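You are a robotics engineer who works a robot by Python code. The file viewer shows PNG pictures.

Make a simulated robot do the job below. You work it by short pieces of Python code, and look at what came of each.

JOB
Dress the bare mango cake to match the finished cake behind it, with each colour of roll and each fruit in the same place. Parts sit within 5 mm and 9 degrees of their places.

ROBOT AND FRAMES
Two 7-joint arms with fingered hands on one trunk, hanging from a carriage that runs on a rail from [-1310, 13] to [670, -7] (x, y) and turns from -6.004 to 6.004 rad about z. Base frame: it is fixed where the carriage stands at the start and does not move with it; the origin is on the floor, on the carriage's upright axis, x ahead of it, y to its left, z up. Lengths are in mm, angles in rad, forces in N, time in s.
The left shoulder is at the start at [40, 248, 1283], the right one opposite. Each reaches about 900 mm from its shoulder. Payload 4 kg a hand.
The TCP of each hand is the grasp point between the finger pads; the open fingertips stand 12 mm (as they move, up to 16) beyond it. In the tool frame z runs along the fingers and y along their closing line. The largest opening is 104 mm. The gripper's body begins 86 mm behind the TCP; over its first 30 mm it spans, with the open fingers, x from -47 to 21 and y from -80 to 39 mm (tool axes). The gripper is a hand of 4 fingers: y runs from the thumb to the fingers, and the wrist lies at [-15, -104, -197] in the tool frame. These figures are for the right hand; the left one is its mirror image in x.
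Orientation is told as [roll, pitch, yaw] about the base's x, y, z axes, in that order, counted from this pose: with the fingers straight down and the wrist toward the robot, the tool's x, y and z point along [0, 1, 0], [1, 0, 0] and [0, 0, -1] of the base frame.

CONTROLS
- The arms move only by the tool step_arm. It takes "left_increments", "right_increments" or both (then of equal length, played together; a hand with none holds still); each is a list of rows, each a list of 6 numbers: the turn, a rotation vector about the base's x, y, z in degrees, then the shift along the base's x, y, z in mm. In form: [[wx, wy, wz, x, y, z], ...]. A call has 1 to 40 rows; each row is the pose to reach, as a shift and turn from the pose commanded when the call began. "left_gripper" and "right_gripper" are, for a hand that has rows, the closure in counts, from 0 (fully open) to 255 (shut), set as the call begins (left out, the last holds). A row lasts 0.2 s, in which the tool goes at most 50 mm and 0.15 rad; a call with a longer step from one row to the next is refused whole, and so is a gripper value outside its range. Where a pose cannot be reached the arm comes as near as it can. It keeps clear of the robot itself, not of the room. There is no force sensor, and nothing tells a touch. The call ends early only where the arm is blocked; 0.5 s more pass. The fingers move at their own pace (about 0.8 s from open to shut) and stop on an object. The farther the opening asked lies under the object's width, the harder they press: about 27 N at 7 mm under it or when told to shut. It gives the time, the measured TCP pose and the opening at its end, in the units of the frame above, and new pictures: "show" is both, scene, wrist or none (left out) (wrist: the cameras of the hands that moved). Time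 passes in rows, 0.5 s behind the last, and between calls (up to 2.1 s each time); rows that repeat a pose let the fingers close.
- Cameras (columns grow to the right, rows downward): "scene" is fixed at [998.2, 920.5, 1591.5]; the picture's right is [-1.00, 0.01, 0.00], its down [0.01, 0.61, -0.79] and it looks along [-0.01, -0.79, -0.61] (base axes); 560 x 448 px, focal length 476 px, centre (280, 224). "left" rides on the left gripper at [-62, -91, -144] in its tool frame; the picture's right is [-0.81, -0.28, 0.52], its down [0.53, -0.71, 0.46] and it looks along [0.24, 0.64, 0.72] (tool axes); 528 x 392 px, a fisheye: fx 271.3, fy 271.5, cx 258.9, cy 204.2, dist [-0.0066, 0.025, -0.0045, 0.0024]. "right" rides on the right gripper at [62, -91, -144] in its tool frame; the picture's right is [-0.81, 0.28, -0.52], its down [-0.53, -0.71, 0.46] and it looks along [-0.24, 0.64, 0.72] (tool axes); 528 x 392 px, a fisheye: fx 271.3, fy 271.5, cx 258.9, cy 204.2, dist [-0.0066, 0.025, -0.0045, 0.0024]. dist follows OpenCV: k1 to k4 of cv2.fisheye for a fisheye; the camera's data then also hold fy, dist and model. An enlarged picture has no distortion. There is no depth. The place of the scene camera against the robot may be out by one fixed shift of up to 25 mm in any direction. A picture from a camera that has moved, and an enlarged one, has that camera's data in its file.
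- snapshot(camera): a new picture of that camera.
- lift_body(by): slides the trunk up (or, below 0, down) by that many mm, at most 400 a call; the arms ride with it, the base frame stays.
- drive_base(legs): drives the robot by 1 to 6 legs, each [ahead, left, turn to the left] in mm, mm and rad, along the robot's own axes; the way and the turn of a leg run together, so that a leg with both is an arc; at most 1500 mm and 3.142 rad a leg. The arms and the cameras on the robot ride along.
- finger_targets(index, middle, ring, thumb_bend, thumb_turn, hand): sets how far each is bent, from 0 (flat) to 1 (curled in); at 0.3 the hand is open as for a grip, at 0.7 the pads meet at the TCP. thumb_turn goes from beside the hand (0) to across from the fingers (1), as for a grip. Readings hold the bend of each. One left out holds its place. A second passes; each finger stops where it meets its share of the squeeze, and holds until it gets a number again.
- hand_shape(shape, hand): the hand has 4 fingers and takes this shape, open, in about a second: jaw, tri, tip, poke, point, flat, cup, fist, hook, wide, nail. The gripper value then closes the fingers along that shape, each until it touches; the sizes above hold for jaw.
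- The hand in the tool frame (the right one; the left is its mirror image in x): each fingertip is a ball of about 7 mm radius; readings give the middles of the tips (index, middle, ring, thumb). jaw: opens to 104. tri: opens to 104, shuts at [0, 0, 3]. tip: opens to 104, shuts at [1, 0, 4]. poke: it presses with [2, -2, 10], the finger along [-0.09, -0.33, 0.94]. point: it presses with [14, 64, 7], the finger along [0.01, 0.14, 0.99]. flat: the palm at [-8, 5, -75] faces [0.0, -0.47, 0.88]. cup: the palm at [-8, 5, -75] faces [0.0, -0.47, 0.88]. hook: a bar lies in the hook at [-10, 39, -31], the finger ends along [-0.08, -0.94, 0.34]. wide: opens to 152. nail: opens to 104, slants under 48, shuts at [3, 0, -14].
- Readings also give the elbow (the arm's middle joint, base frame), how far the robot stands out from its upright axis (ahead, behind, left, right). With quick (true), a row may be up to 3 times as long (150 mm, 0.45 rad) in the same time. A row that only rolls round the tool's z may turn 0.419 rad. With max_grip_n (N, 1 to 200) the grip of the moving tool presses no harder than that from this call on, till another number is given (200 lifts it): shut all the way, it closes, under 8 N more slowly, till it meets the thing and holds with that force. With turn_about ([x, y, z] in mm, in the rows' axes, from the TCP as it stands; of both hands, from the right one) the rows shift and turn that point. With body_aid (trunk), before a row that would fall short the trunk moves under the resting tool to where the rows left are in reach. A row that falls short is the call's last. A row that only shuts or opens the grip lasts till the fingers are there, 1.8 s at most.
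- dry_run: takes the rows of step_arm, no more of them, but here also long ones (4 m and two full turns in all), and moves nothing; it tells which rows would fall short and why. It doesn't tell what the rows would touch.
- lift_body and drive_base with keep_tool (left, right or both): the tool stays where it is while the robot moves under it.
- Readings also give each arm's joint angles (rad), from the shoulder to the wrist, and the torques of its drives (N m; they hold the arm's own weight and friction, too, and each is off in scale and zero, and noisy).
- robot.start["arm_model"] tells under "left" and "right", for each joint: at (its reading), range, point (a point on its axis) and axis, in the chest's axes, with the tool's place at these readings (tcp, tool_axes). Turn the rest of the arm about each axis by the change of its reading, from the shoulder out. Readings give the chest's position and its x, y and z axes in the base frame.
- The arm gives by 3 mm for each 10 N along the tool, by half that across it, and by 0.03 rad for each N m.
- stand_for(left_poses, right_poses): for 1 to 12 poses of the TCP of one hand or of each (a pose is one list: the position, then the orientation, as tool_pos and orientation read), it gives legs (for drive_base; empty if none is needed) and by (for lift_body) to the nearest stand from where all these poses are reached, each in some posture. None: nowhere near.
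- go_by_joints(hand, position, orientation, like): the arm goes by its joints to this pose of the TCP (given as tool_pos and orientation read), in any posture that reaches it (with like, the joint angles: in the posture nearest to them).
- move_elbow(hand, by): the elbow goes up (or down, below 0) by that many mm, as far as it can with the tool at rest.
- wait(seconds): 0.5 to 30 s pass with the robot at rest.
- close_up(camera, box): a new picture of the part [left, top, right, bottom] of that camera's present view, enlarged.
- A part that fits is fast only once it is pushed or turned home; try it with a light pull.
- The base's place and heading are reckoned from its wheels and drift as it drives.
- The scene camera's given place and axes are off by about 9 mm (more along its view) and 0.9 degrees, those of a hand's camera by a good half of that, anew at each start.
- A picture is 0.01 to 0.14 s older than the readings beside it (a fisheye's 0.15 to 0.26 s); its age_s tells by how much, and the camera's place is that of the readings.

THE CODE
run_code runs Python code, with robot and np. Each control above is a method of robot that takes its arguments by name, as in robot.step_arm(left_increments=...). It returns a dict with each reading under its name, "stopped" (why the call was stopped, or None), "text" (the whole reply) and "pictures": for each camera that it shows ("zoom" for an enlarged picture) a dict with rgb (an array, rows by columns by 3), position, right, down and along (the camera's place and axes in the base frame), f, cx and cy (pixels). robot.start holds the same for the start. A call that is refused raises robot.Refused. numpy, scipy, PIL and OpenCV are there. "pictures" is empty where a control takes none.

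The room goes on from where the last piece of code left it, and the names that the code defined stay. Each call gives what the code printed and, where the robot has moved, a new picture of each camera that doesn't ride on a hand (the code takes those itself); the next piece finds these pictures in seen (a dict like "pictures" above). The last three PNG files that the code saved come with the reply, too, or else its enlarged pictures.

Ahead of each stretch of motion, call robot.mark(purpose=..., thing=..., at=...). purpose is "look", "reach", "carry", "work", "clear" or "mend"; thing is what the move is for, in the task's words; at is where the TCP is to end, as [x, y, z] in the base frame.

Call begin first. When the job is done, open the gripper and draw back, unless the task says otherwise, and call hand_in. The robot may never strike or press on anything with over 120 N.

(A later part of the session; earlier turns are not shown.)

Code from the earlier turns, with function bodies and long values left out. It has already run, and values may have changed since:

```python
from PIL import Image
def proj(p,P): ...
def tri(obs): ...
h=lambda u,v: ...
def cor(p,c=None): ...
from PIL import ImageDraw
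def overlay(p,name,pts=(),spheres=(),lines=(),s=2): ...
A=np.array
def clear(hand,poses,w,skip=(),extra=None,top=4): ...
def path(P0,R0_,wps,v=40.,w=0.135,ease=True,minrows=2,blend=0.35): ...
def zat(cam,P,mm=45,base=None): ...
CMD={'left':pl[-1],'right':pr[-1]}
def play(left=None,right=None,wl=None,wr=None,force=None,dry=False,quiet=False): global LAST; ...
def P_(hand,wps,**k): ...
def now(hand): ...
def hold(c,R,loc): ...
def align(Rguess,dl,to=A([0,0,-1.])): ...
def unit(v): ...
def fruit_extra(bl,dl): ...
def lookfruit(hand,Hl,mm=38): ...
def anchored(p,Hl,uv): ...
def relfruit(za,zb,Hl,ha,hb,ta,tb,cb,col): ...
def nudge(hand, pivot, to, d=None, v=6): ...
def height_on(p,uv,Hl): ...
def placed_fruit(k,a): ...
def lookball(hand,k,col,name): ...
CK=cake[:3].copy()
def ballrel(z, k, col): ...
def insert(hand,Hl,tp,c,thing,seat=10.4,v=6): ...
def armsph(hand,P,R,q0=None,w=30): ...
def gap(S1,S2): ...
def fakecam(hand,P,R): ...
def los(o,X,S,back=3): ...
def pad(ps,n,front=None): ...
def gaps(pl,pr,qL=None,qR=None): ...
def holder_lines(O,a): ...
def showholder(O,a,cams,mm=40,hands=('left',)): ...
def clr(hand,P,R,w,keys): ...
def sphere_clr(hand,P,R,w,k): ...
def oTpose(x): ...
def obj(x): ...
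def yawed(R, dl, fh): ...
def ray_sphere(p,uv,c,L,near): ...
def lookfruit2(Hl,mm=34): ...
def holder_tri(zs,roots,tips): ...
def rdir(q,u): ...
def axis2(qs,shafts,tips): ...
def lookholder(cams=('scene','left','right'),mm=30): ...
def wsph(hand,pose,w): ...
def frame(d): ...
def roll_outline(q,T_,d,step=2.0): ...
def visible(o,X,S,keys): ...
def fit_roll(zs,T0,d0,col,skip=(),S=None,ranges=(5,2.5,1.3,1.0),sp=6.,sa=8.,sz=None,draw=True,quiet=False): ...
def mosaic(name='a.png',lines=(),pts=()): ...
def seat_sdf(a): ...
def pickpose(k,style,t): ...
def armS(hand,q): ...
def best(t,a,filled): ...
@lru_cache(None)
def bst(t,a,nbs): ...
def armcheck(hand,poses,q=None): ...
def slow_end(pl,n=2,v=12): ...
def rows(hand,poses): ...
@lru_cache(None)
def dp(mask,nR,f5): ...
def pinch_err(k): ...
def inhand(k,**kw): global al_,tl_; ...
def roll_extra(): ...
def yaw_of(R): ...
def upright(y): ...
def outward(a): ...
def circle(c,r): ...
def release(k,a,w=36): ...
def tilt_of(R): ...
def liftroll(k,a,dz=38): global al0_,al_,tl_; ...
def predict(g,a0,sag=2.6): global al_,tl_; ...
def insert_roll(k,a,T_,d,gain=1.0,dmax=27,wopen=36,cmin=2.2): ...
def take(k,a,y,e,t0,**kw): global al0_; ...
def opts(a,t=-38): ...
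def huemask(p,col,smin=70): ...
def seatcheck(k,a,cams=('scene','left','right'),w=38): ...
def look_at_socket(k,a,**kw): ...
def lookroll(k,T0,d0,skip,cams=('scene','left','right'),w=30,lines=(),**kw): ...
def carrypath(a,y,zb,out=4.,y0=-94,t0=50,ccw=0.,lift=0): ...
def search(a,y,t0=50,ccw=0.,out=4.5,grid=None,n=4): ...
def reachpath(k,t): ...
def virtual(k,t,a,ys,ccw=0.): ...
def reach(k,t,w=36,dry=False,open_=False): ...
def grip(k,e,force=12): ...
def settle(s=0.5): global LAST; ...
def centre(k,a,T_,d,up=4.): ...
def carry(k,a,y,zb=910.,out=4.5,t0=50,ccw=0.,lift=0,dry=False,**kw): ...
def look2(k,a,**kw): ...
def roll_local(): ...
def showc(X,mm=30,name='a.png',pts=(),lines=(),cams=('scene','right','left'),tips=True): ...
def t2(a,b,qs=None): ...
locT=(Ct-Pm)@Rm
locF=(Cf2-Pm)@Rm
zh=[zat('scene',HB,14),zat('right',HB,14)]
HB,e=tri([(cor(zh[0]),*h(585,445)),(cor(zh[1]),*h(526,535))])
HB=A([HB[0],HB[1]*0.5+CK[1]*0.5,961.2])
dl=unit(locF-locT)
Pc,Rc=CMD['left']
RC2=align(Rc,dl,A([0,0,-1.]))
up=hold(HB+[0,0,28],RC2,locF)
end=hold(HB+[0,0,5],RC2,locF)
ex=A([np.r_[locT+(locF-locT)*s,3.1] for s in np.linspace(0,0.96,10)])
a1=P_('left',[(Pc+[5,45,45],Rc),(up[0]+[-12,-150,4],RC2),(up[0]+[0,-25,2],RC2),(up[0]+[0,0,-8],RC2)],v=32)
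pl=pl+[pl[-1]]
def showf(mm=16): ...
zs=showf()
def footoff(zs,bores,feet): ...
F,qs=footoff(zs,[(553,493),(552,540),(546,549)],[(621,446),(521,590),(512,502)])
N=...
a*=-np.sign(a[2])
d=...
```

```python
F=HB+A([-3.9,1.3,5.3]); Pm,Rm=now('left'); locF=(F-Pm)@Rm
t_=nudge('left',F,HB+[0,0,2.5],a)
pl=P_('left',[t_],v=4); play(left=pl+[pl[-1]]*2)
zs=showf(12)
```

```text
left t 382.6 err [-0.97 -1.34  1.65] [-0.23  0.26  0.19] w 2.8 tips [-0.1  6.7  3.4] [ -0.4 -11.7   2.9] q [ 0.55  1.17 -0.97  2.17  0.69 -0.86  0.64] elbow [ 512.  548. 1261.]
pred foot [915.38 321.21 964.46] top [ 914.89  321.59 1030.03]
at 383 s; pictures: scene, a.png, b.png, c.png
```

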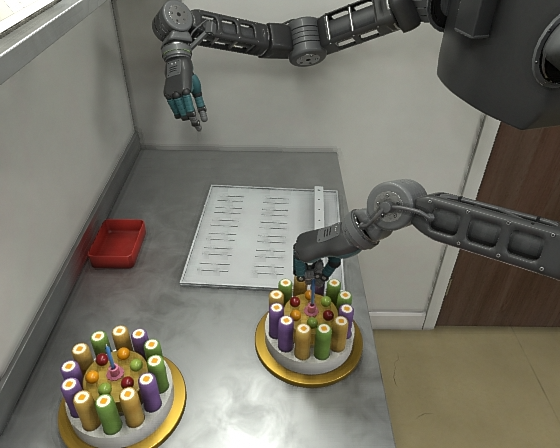

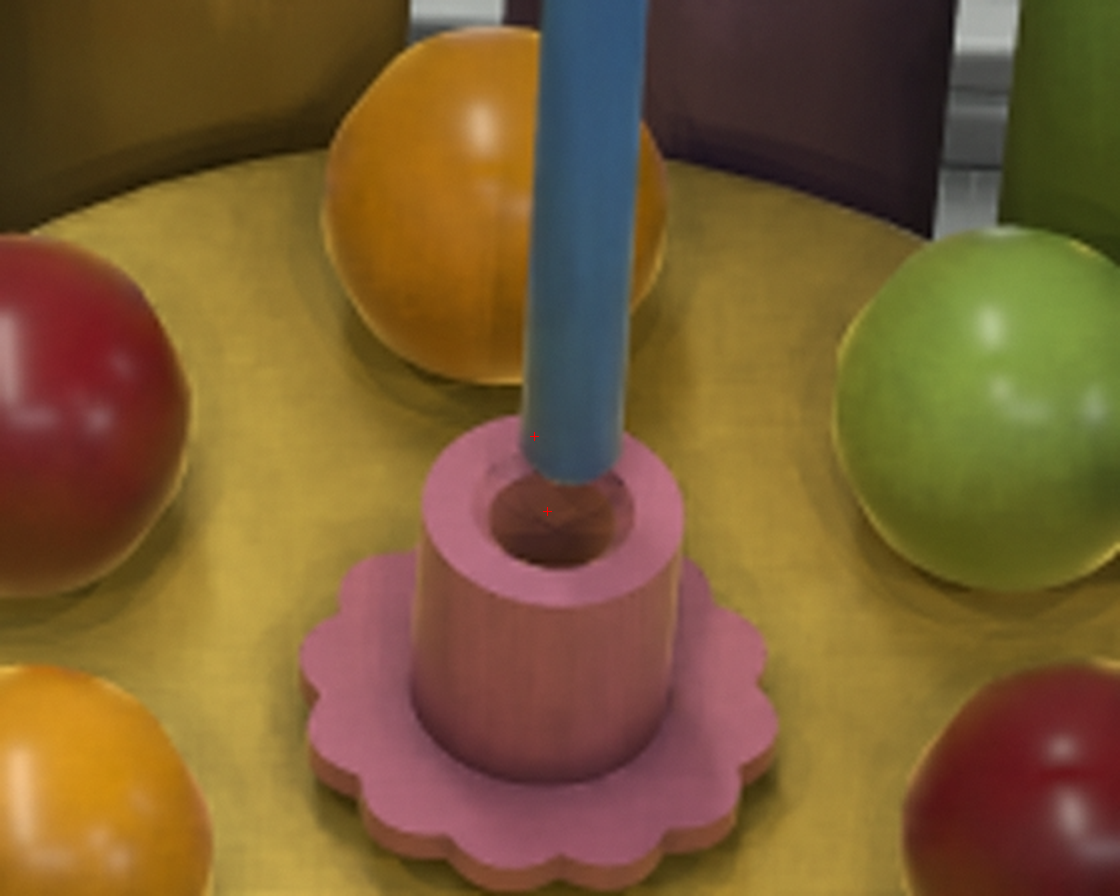

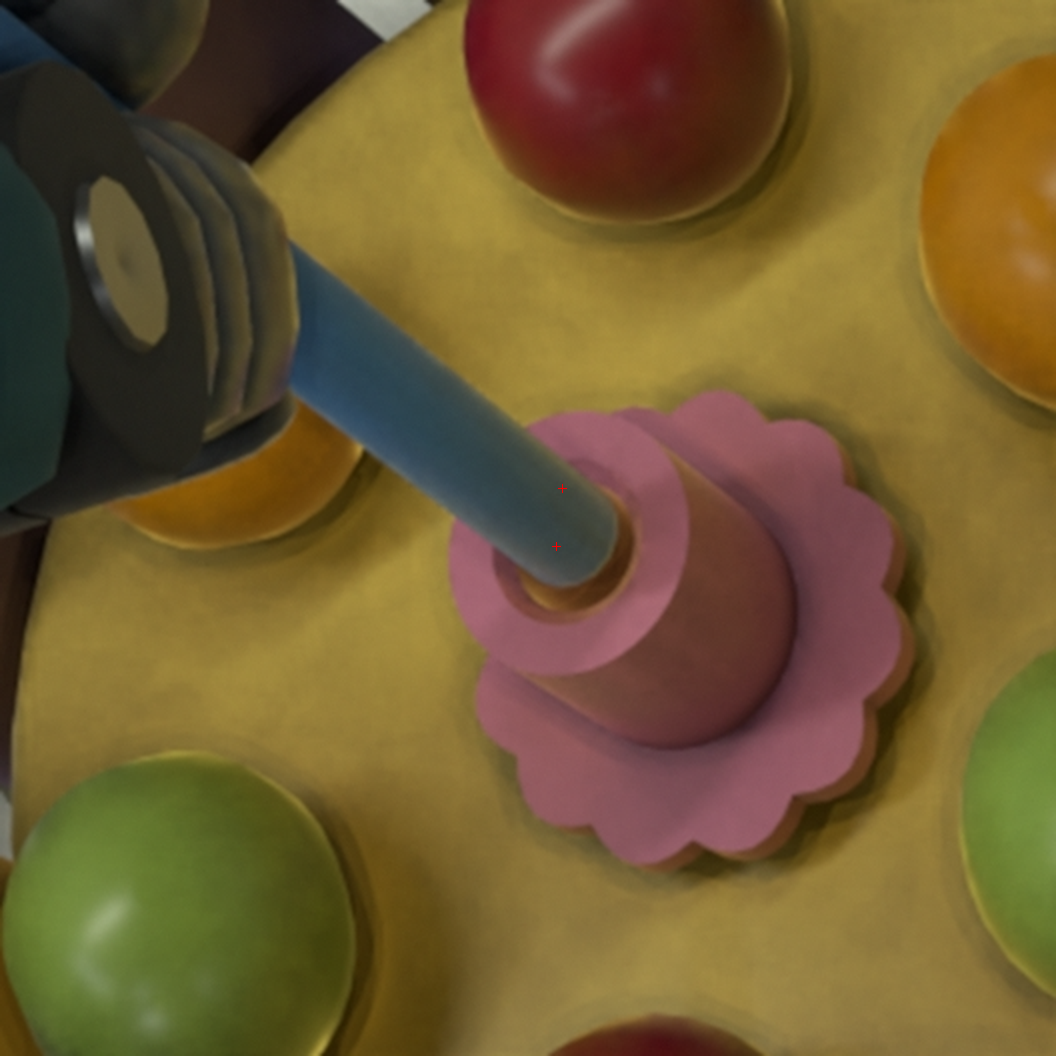

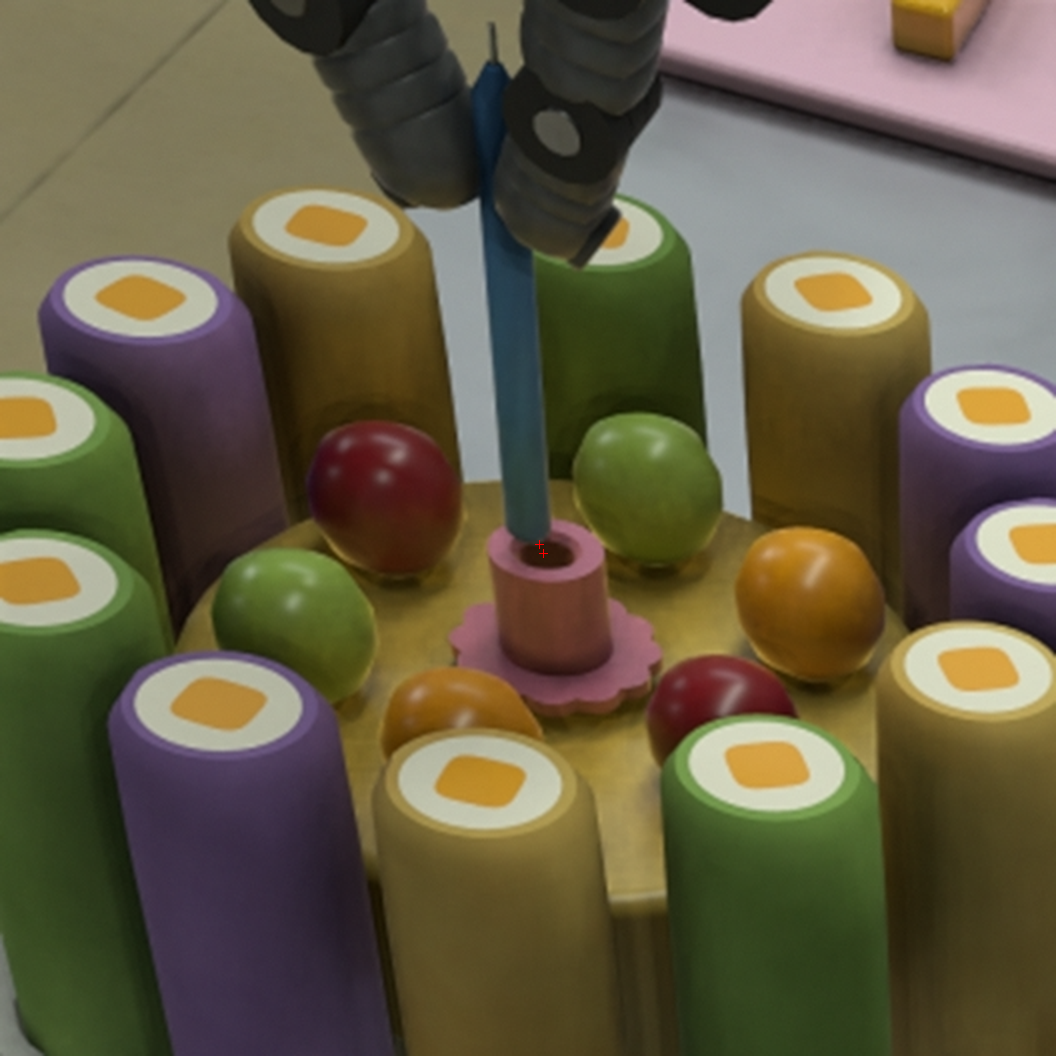

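```python
def footcheck(zs,bores,feet,shafts):
    F,qs=footoff(zs,bores,feet)
    N=A([unit(np.cross(rdir(q,s),rdir(q,t))) for q,s,t in zip(qs,shafts,feet)])
    a=np.linalg.svd(N)[2][-1]; a*=-np.sign(a[2]); print('axis',a.round(3),N@a)
    for z,q,nm in zip(zs,qs,('a.png','b.png','c.png')):
        im=Image.fromarray(z['rgb']).resize((z['rgb'].shape[1]*2,z['rgb'].shape[0]*2),Image.LANCZOS); d=ImageDraw.Draw(im)
        for Ln in (circle(F,2.9),circle(F-a*12,3.0),circle(HB,7.5)):
            d.line([tuple(x) for x in (proj(q,A(Ln))+0.5)*2-0.5],fill=(255,255,0))
        u,v=(proj(q,HB)+0.5)*2; im.crop((u-200,v-260,u+200,v+140)).resize((600,600),Image.LANCZOS).save(nm)
    return F,a
F,a=footcheck(zs,[(553,510),(570,543),(546,549)],[(571,450),(567,536),(528,532)],[(595,0),(285,318),(492,62)])
```

```text
foot-bore [-1.31 -1.28  3.22] [0.5, 0.5, 0.4]
axis [-0.03  0.01 -1.  ] [-0.01 -0.   -0.01]
at 383 s; pictures: a.png, b.png, c.png
```

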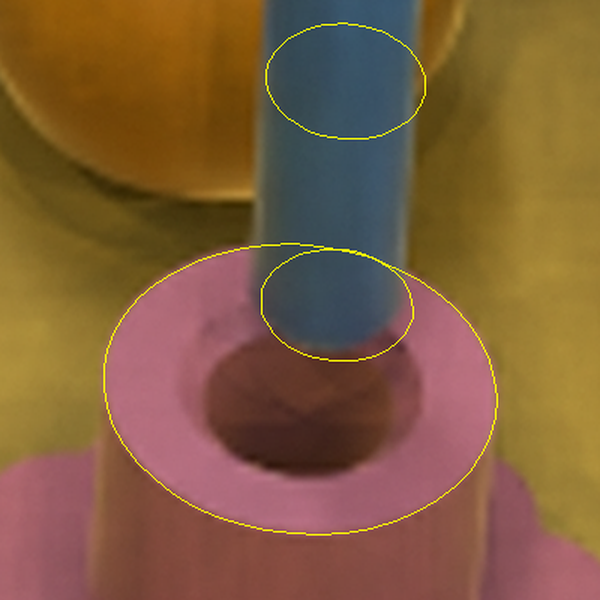

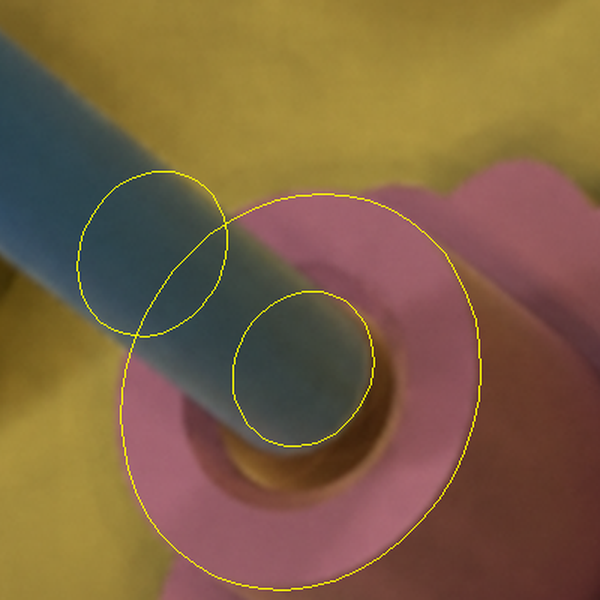

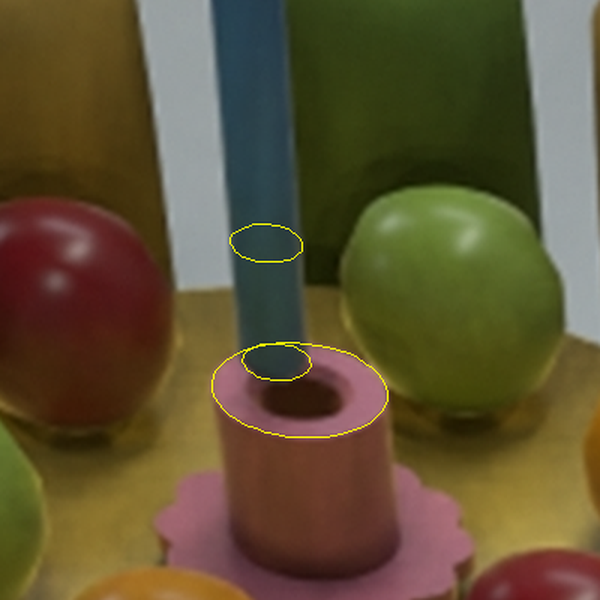

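```python
Pm,Rm=now('left'); locF=(F-Pm)@Rm; Pc,Rc=CMD['left']
Pn=Pc+A([0.9,0.7,-4.0])
pl=[(Pc+[0.9,0.7,-1.2],Rc),(Pc+[0.9,0.7,-2.8],Rc),(Pn,Rc),(Pn,Rc)]
play(left=pl)
zs=showf(12)
```

```text
left t 383.9 err [-0.57  0.36  1.25] [-0.23  0.26  0.19] w 1.4 tips [-0.1  6.7  3.4] [ -0.2 -10.5   3.3] q [ 0.55  1.16 -0.97  2.15  0.69 -0.85  0.63] elbow [ 514.  549. 1260.]
pred foot [915.28 325.2  960.36] top [ 916.98  324.1  1025.96]
at 384 s; pictures: scene, a.png, b.png, c.png
```

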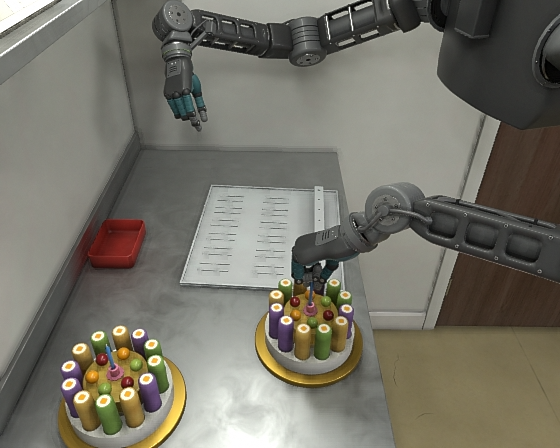

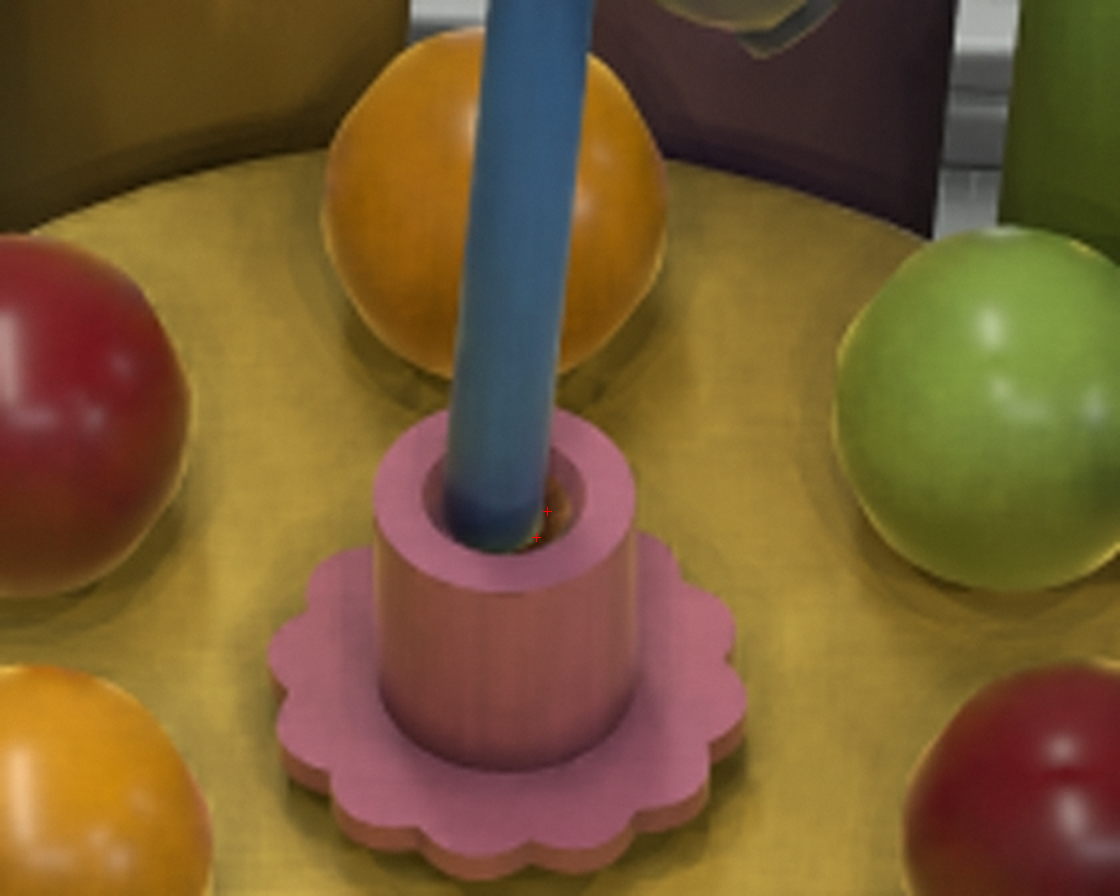

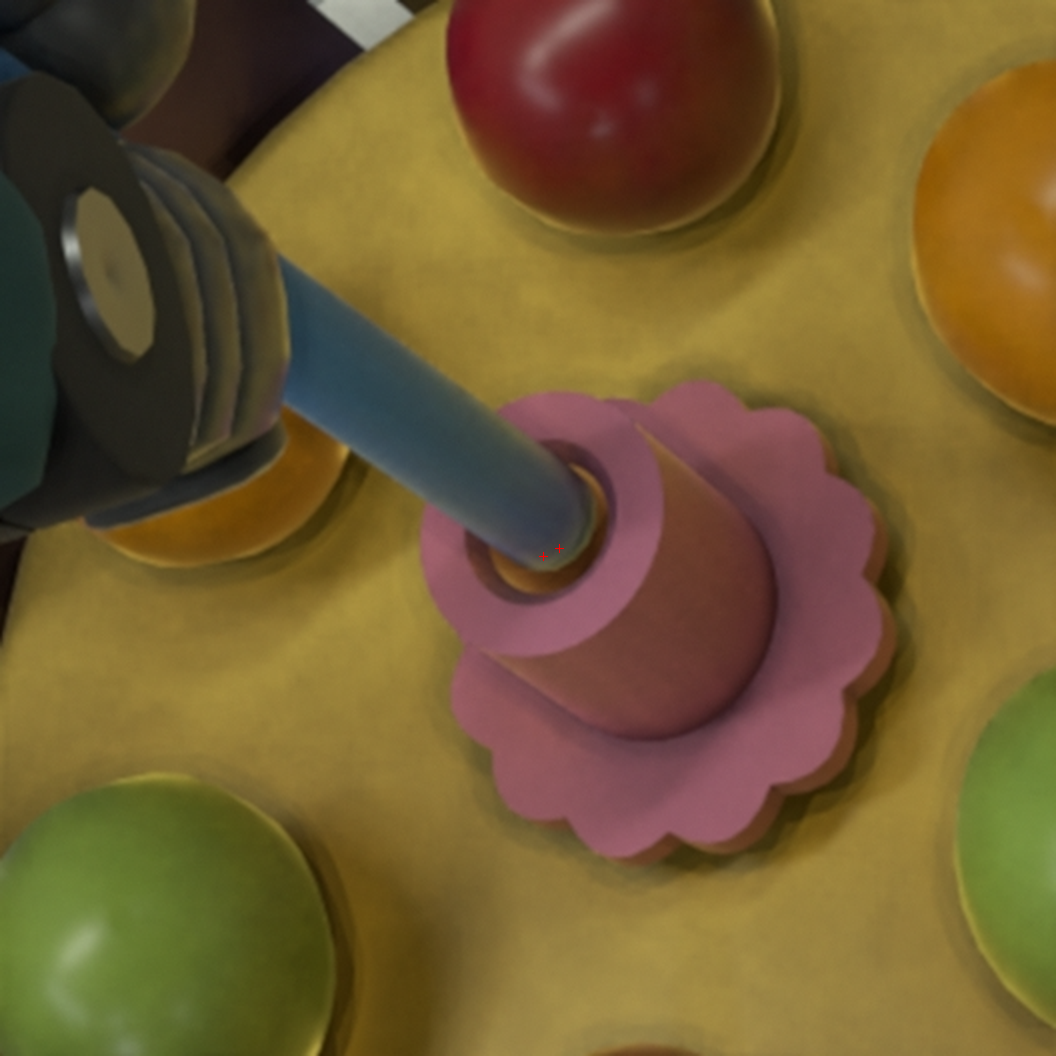

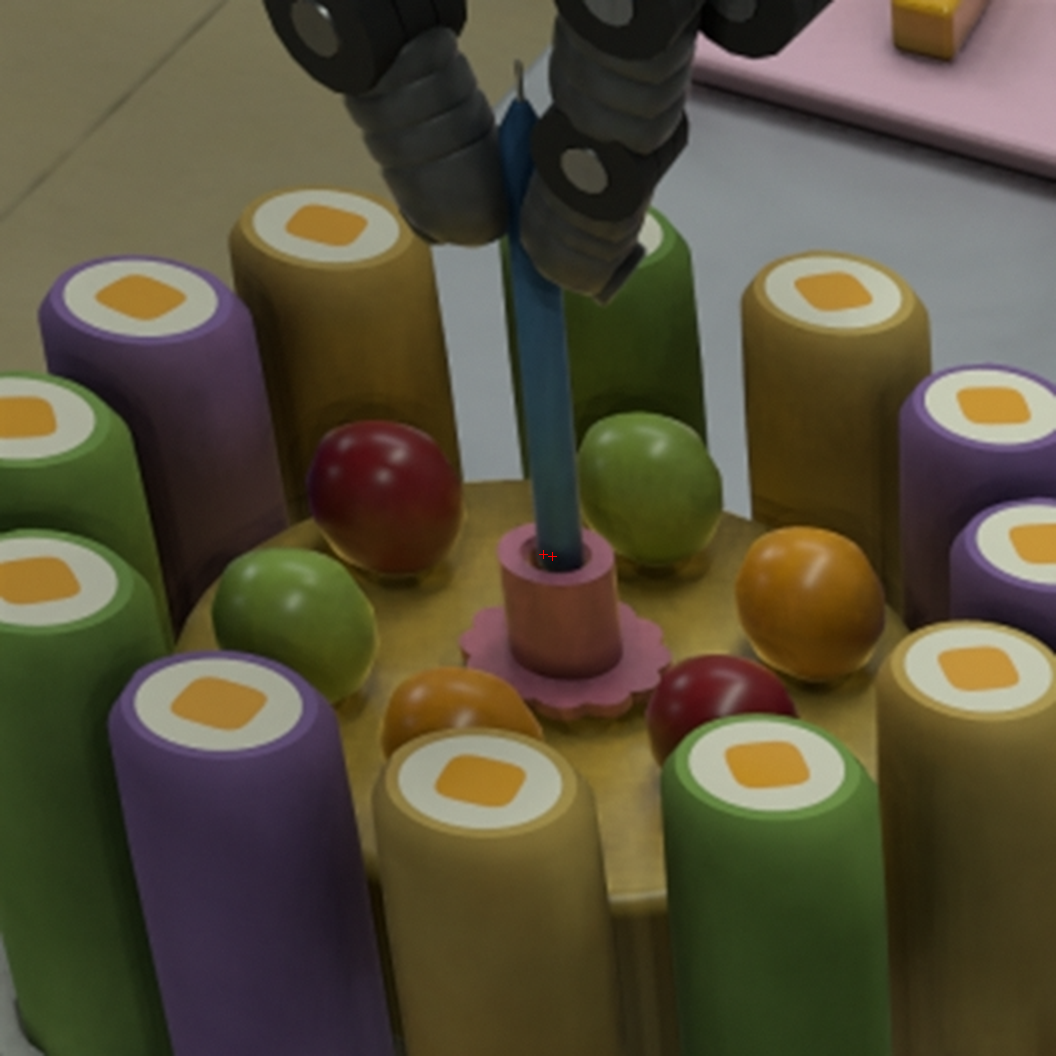

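```python
q3=[cor(z) for z in zs]
HBn,e=tri([(q3[0],*h(505,497)),(q3[2],*h(556,555))]); print('cup now',HBn,e,'was',tri([(q3[0],*h(553,510)),(q3[2],*h(546,549))]))
Fn,e=tri([(q3[0],*h(493,519)),(q3[2],*h(560,560))]); print('foot',Fn,e,Fn-HBn)
z0=zat('scene',HB+[0,0,35],42); overlay(z0,'a.png',lines=[[CK,CK+[0,0,90]]],s=2)
HB0=HB.copy(); HB=A([HBn[0],HBn[1],961.2])
F,qs=footoff(zs,[(505,497),(543,523),(556,555)],[(493,519),(546,521),(560,560)])
N=A([unit(np.cross(rdir(q,s),rdir(q,t))) for q,s,t in zip(qs,[(541,0),(278,325),(521,98)],[(493,519),(546,521),(560,560)])])
a=np.linalg.svd(N)[2][-1]; a*=-np.sign(a[2]); print('axis',a*100,N@a); HB=HB0
print(now('left')[0],CMD['left'][0])
```

```text
cup now [916.83 323.43 961.92] [0.2, 0.2] was (array([914.57, 324.51, 961.77]), [0.2, 0.2])
foot [917.29 324.02 960.84] [0.5, 0.5] [ 0.46  0.59 -1.08]
foot-bore [ 0.53  0.3  -1.09] [0.3, 0.3, 0.3]
axis [  -0.56   -0.41 -100.  ] [-0.01 -0.01 -0.01]
[ 917.36  323.03 1016.64] [ 917.57  322.24 1015.55]
at 384 s; pictures: a.png
```

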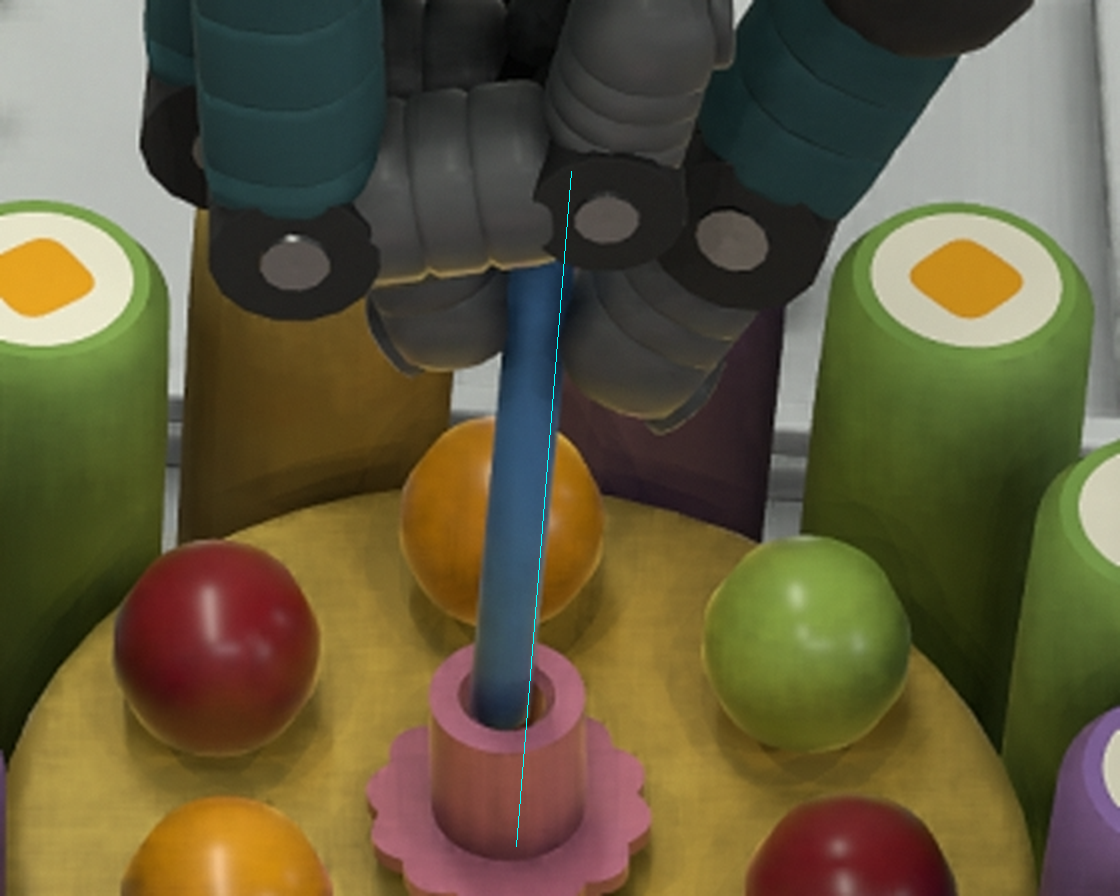

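```python
Pc,Rc=CMD['left']
pl=[(Pc+[-1.2,0,-0.8],Rc),(Pc+[-1.7,0,-2.5],Rc),(Pc+[-1.9,0,-4.5],Rc),(Pc+[-1.9,0,-6],Rc)]
play(left=pl)
zs=showf(12)
```

```text
left t 385.2 err [-0.67 -0.94  1.05] [-0.23  0.26  0.19] w 1.2 tips [-0.1  6.7  3.4] [ -0.2 -10.5   3.3] q [ 0.53  1.16 -0.98  2.15  0.67 -0.84  0.64] elbow [ 513.  546. 1261.]
pred foot [912.57 324.36 953.89] top [ 914.25  323.29 1019.49]
at 385 s; pictures: scene, a.png, b.png, c.png
```

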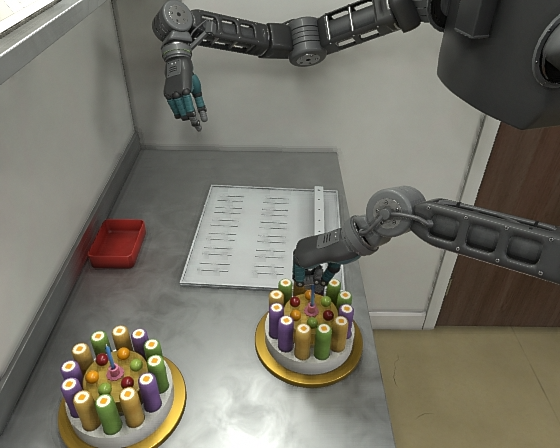

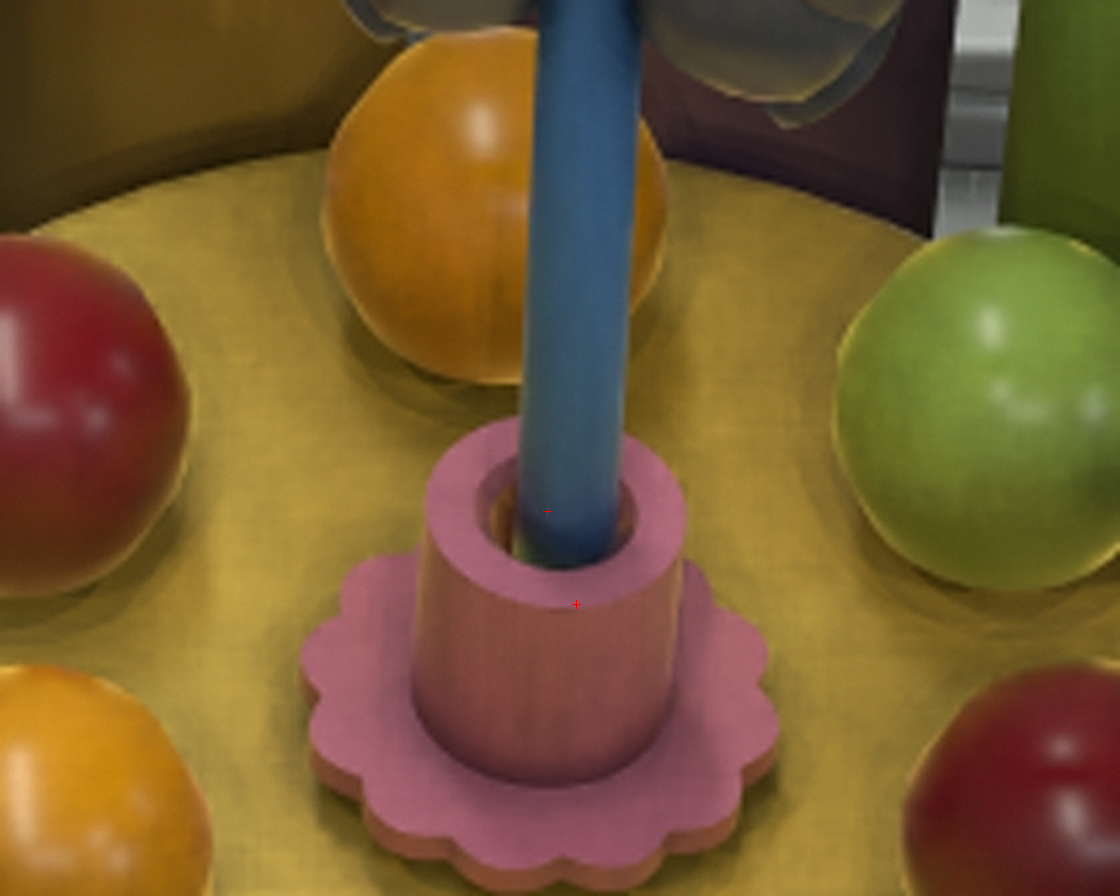

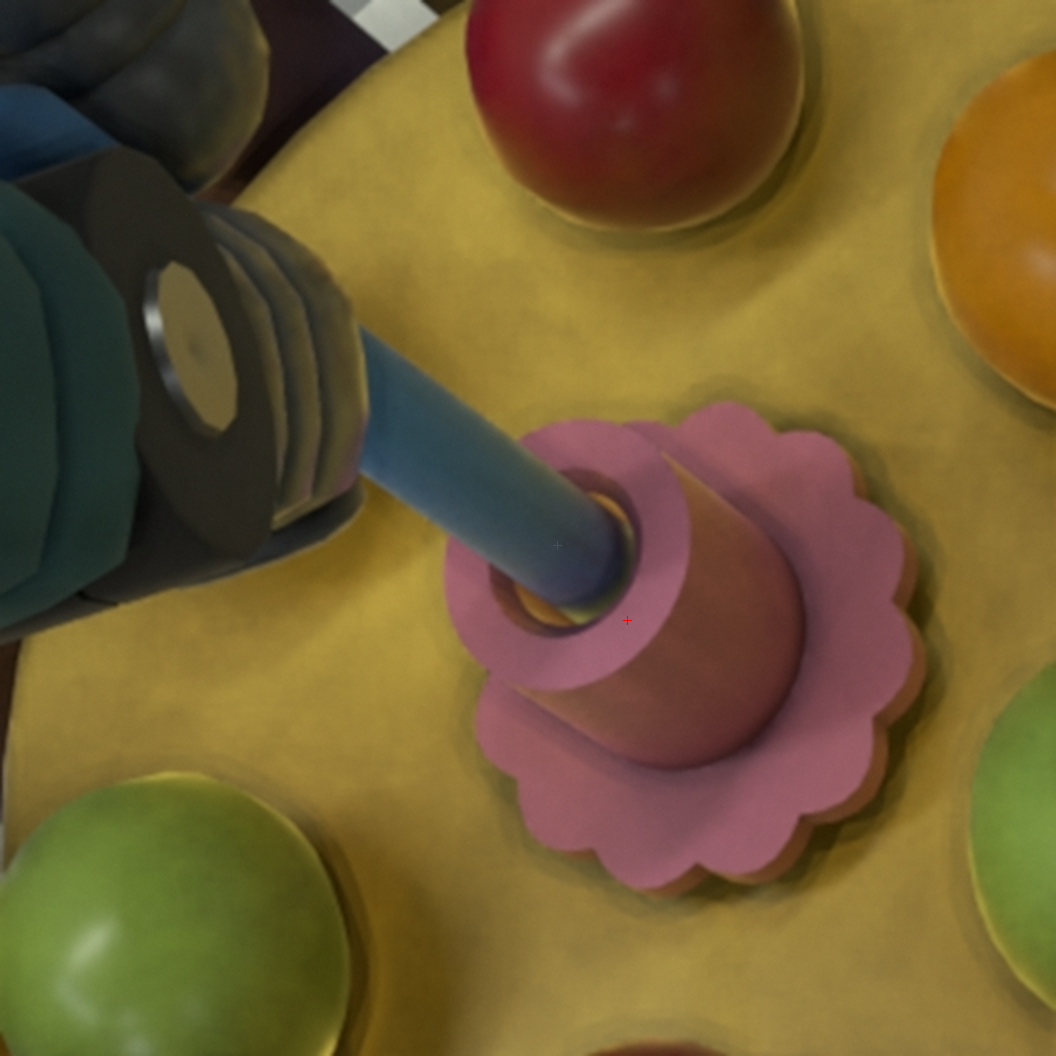

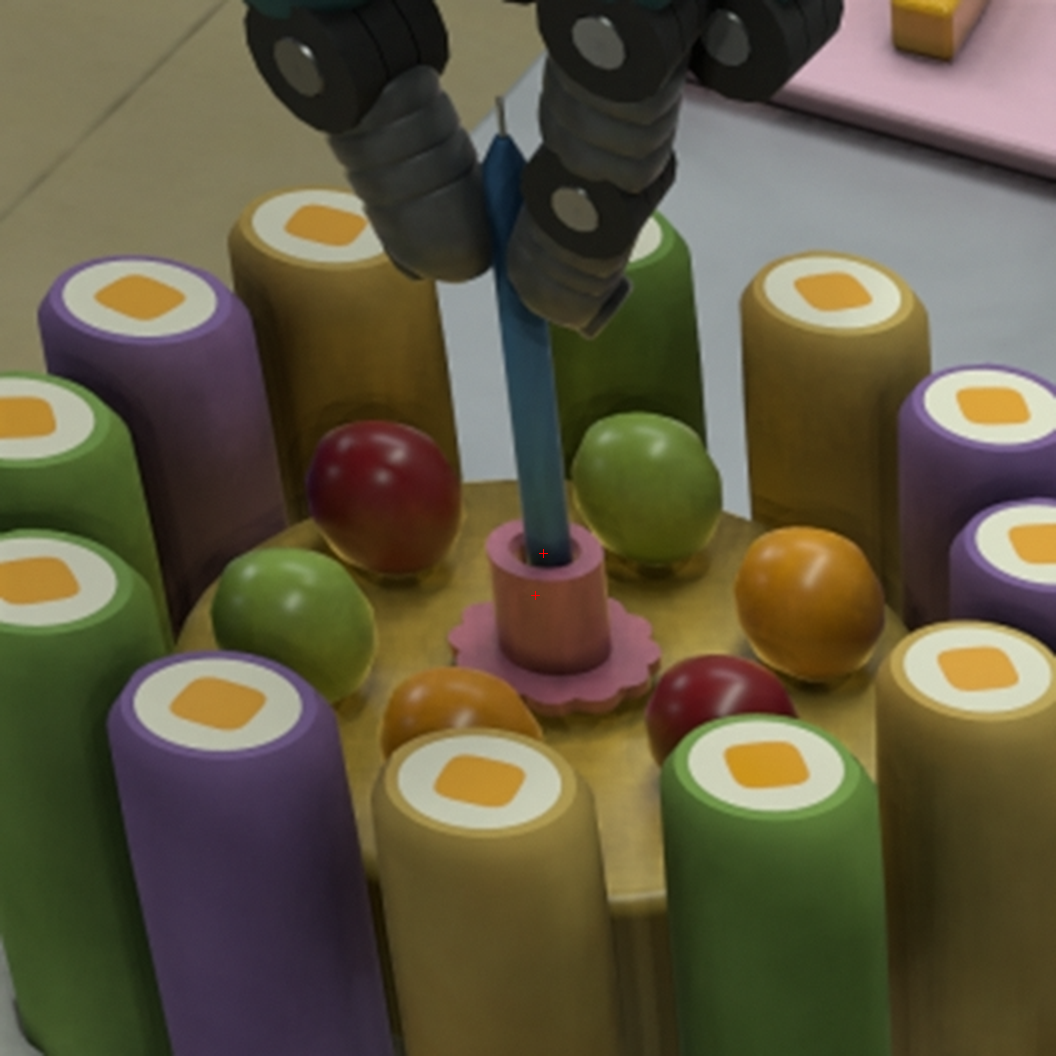

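```python
Pc,Rc=CMD['left']
pl=[(Pc+[0.3,0.1,-2],Rc),(Pc+[0.5,0.2,-4.3],Rc),(Pc+[0.5,0.2,-6.3],Rc),(Pc+[0.5,0.2,-7.6],Rc)]
play(left=pl)
zs=[]
for cam,nm in zip(('scene','left','right'),('a.png','b.png','c.png')):
    z=zat(cam,HB+[0,0,25],42); zs.append(z); overlay(z,nm,pts=[CK+[0,0,71.5]],lines=[[CK,CK+[0,0,71.5]]],s=2)
```

```text
left t 386.3 err [-0.87  1.36  2.05] [-0.23  0.26  0.08] w 2.1 tips [-1.1  8.   5.4] [ -0.1 -11.4   2.7] q [ 0.52  1.15 -0.98  2.14  0.66 -0.82  0.64] elbow [ 510.  546. 1254.]
at 386 s; pictures: scene, a.png, b.png, c.png
```

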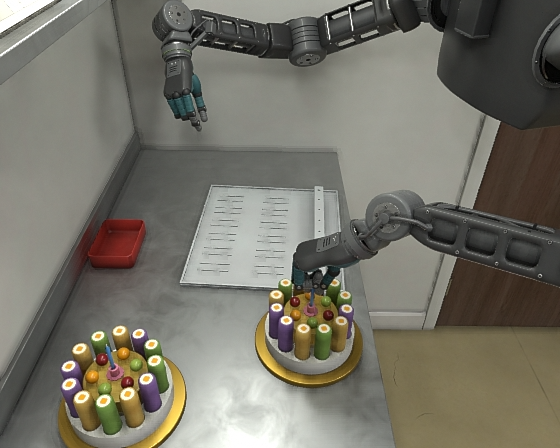

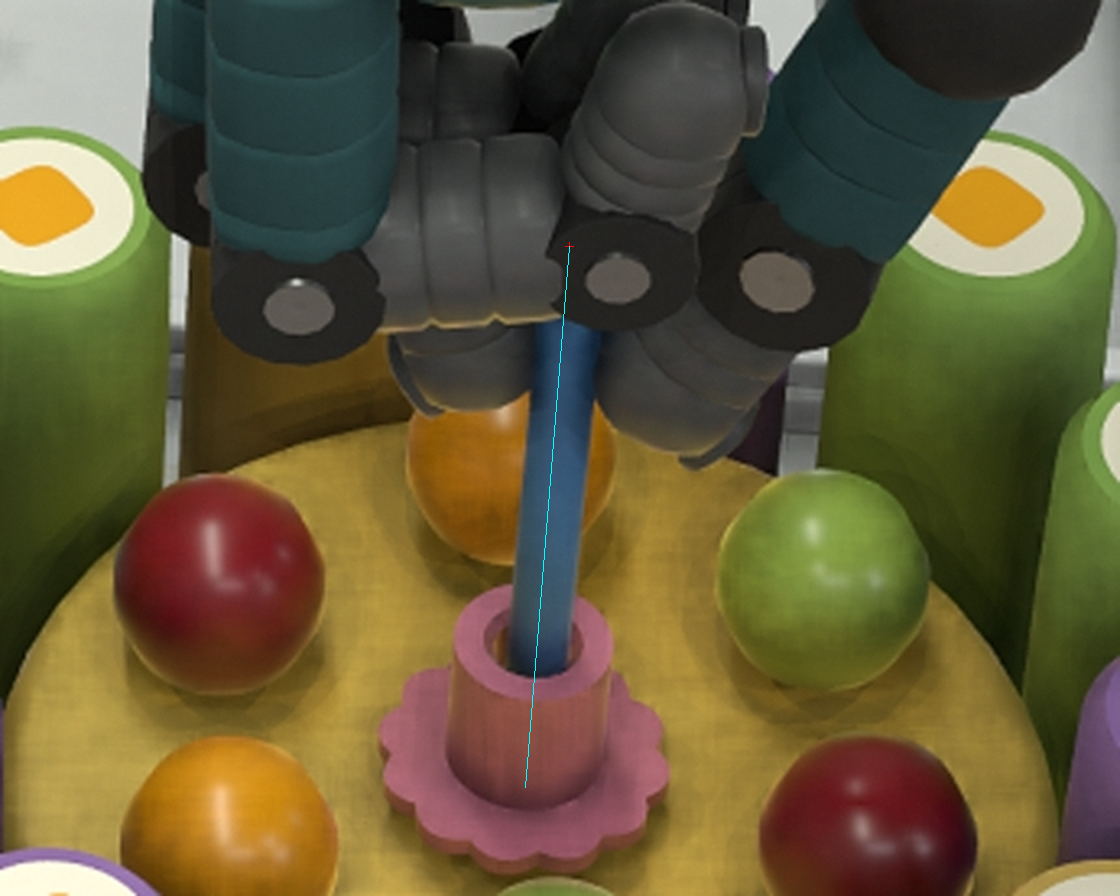

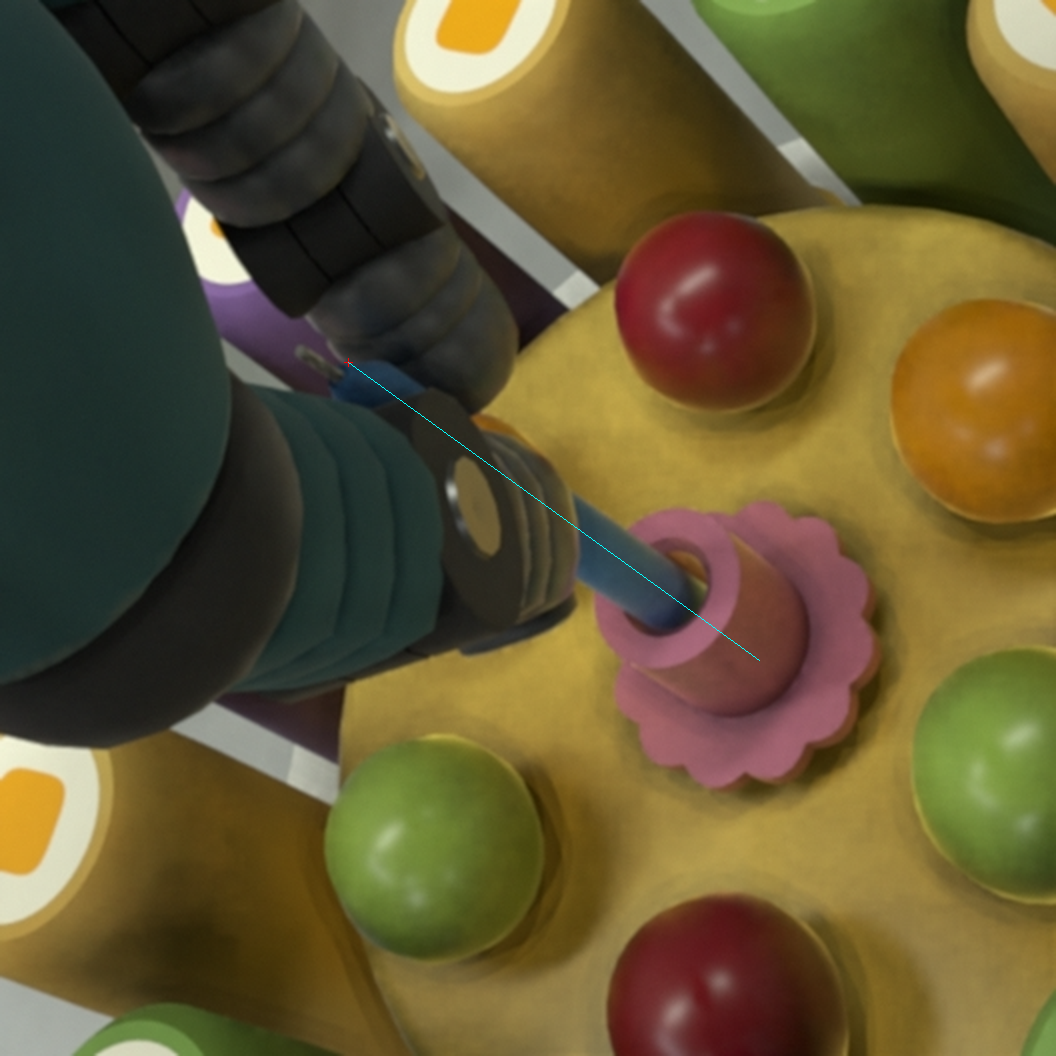

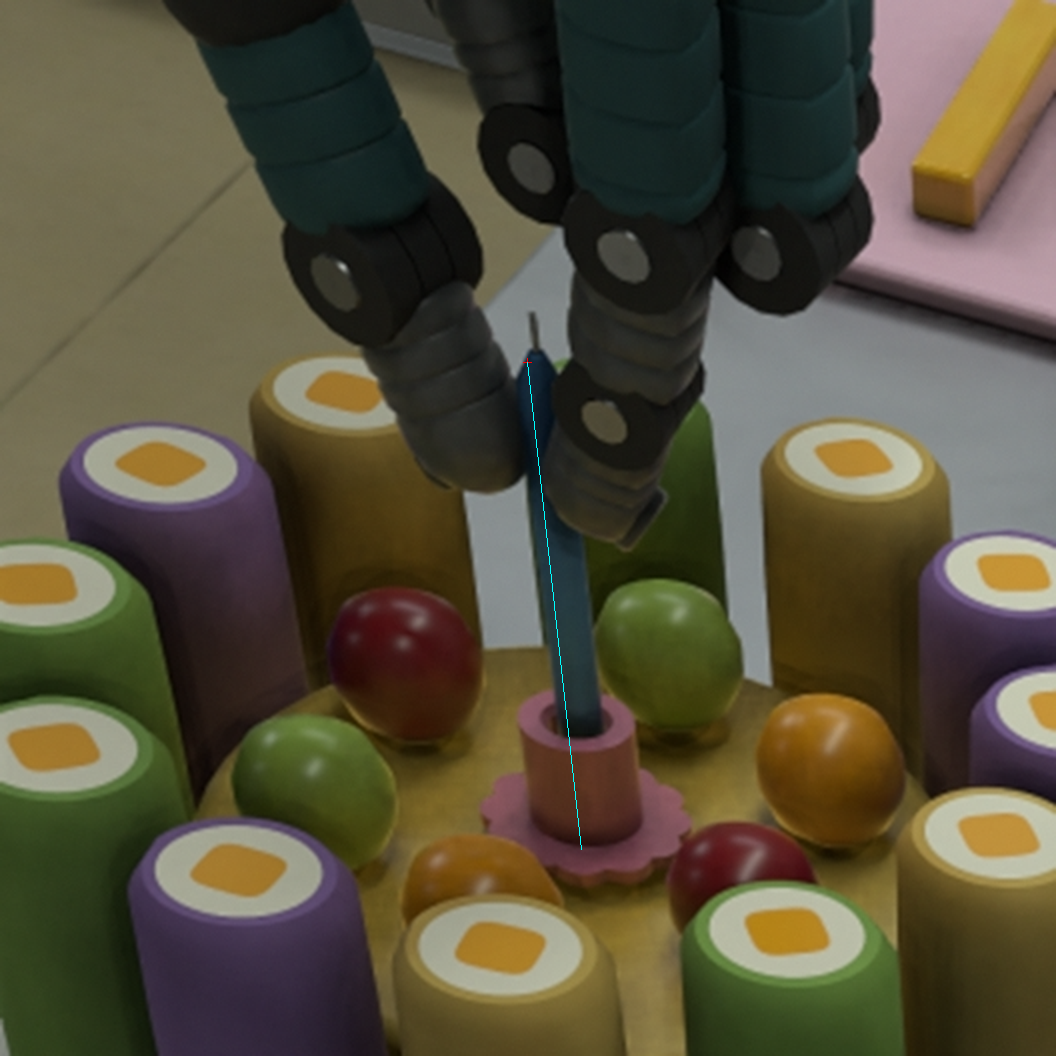

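```python
Pc,Rc=CMD['left']
robot.mark(purpose='clear',thing='candle',at=[float(x) for x in Pc+[0,0,45]])
pl=[(Pc,Rc)]*3+P_('left',[(Pc+[0,0,45],Rc)],v=18)
print(armcheck('left',pl))
play(left=pl,wl=36,force=12)
zs=[]
for cam,nm in zip(('scene','left','right'),('a.png','b.png','c.png')):
    z=zat(cam,HB+[0,0,25],42); zs.append(z); overlay(z,nm,pts=[CK+[0,0,71.5]],lines=[[CK,CK+[0,0,71.5]]],s=2)
```

```text
arm clear [('s165', 168), ('s135', 170)] margin 0.30 err 0.0 elbow [ 511.  552. 1272.] q [ 0.58  1.19 -0.94  2.21  0.74 -0.9   0.63]
left t 389.1 err [-1.17 -0.94  1.35] [-0.23  0.26  0.19] w 34.7 tips [ 0.4 24.9  4.5] [ -0.1 -26.    2.9] q [ 0.58  1.19 -0.94  2.21  0.75 -0.9   0.63] elbow [ 511.  552. 1271.]
at 389 s; pictures: scene, a.png, b.png, c.png
```

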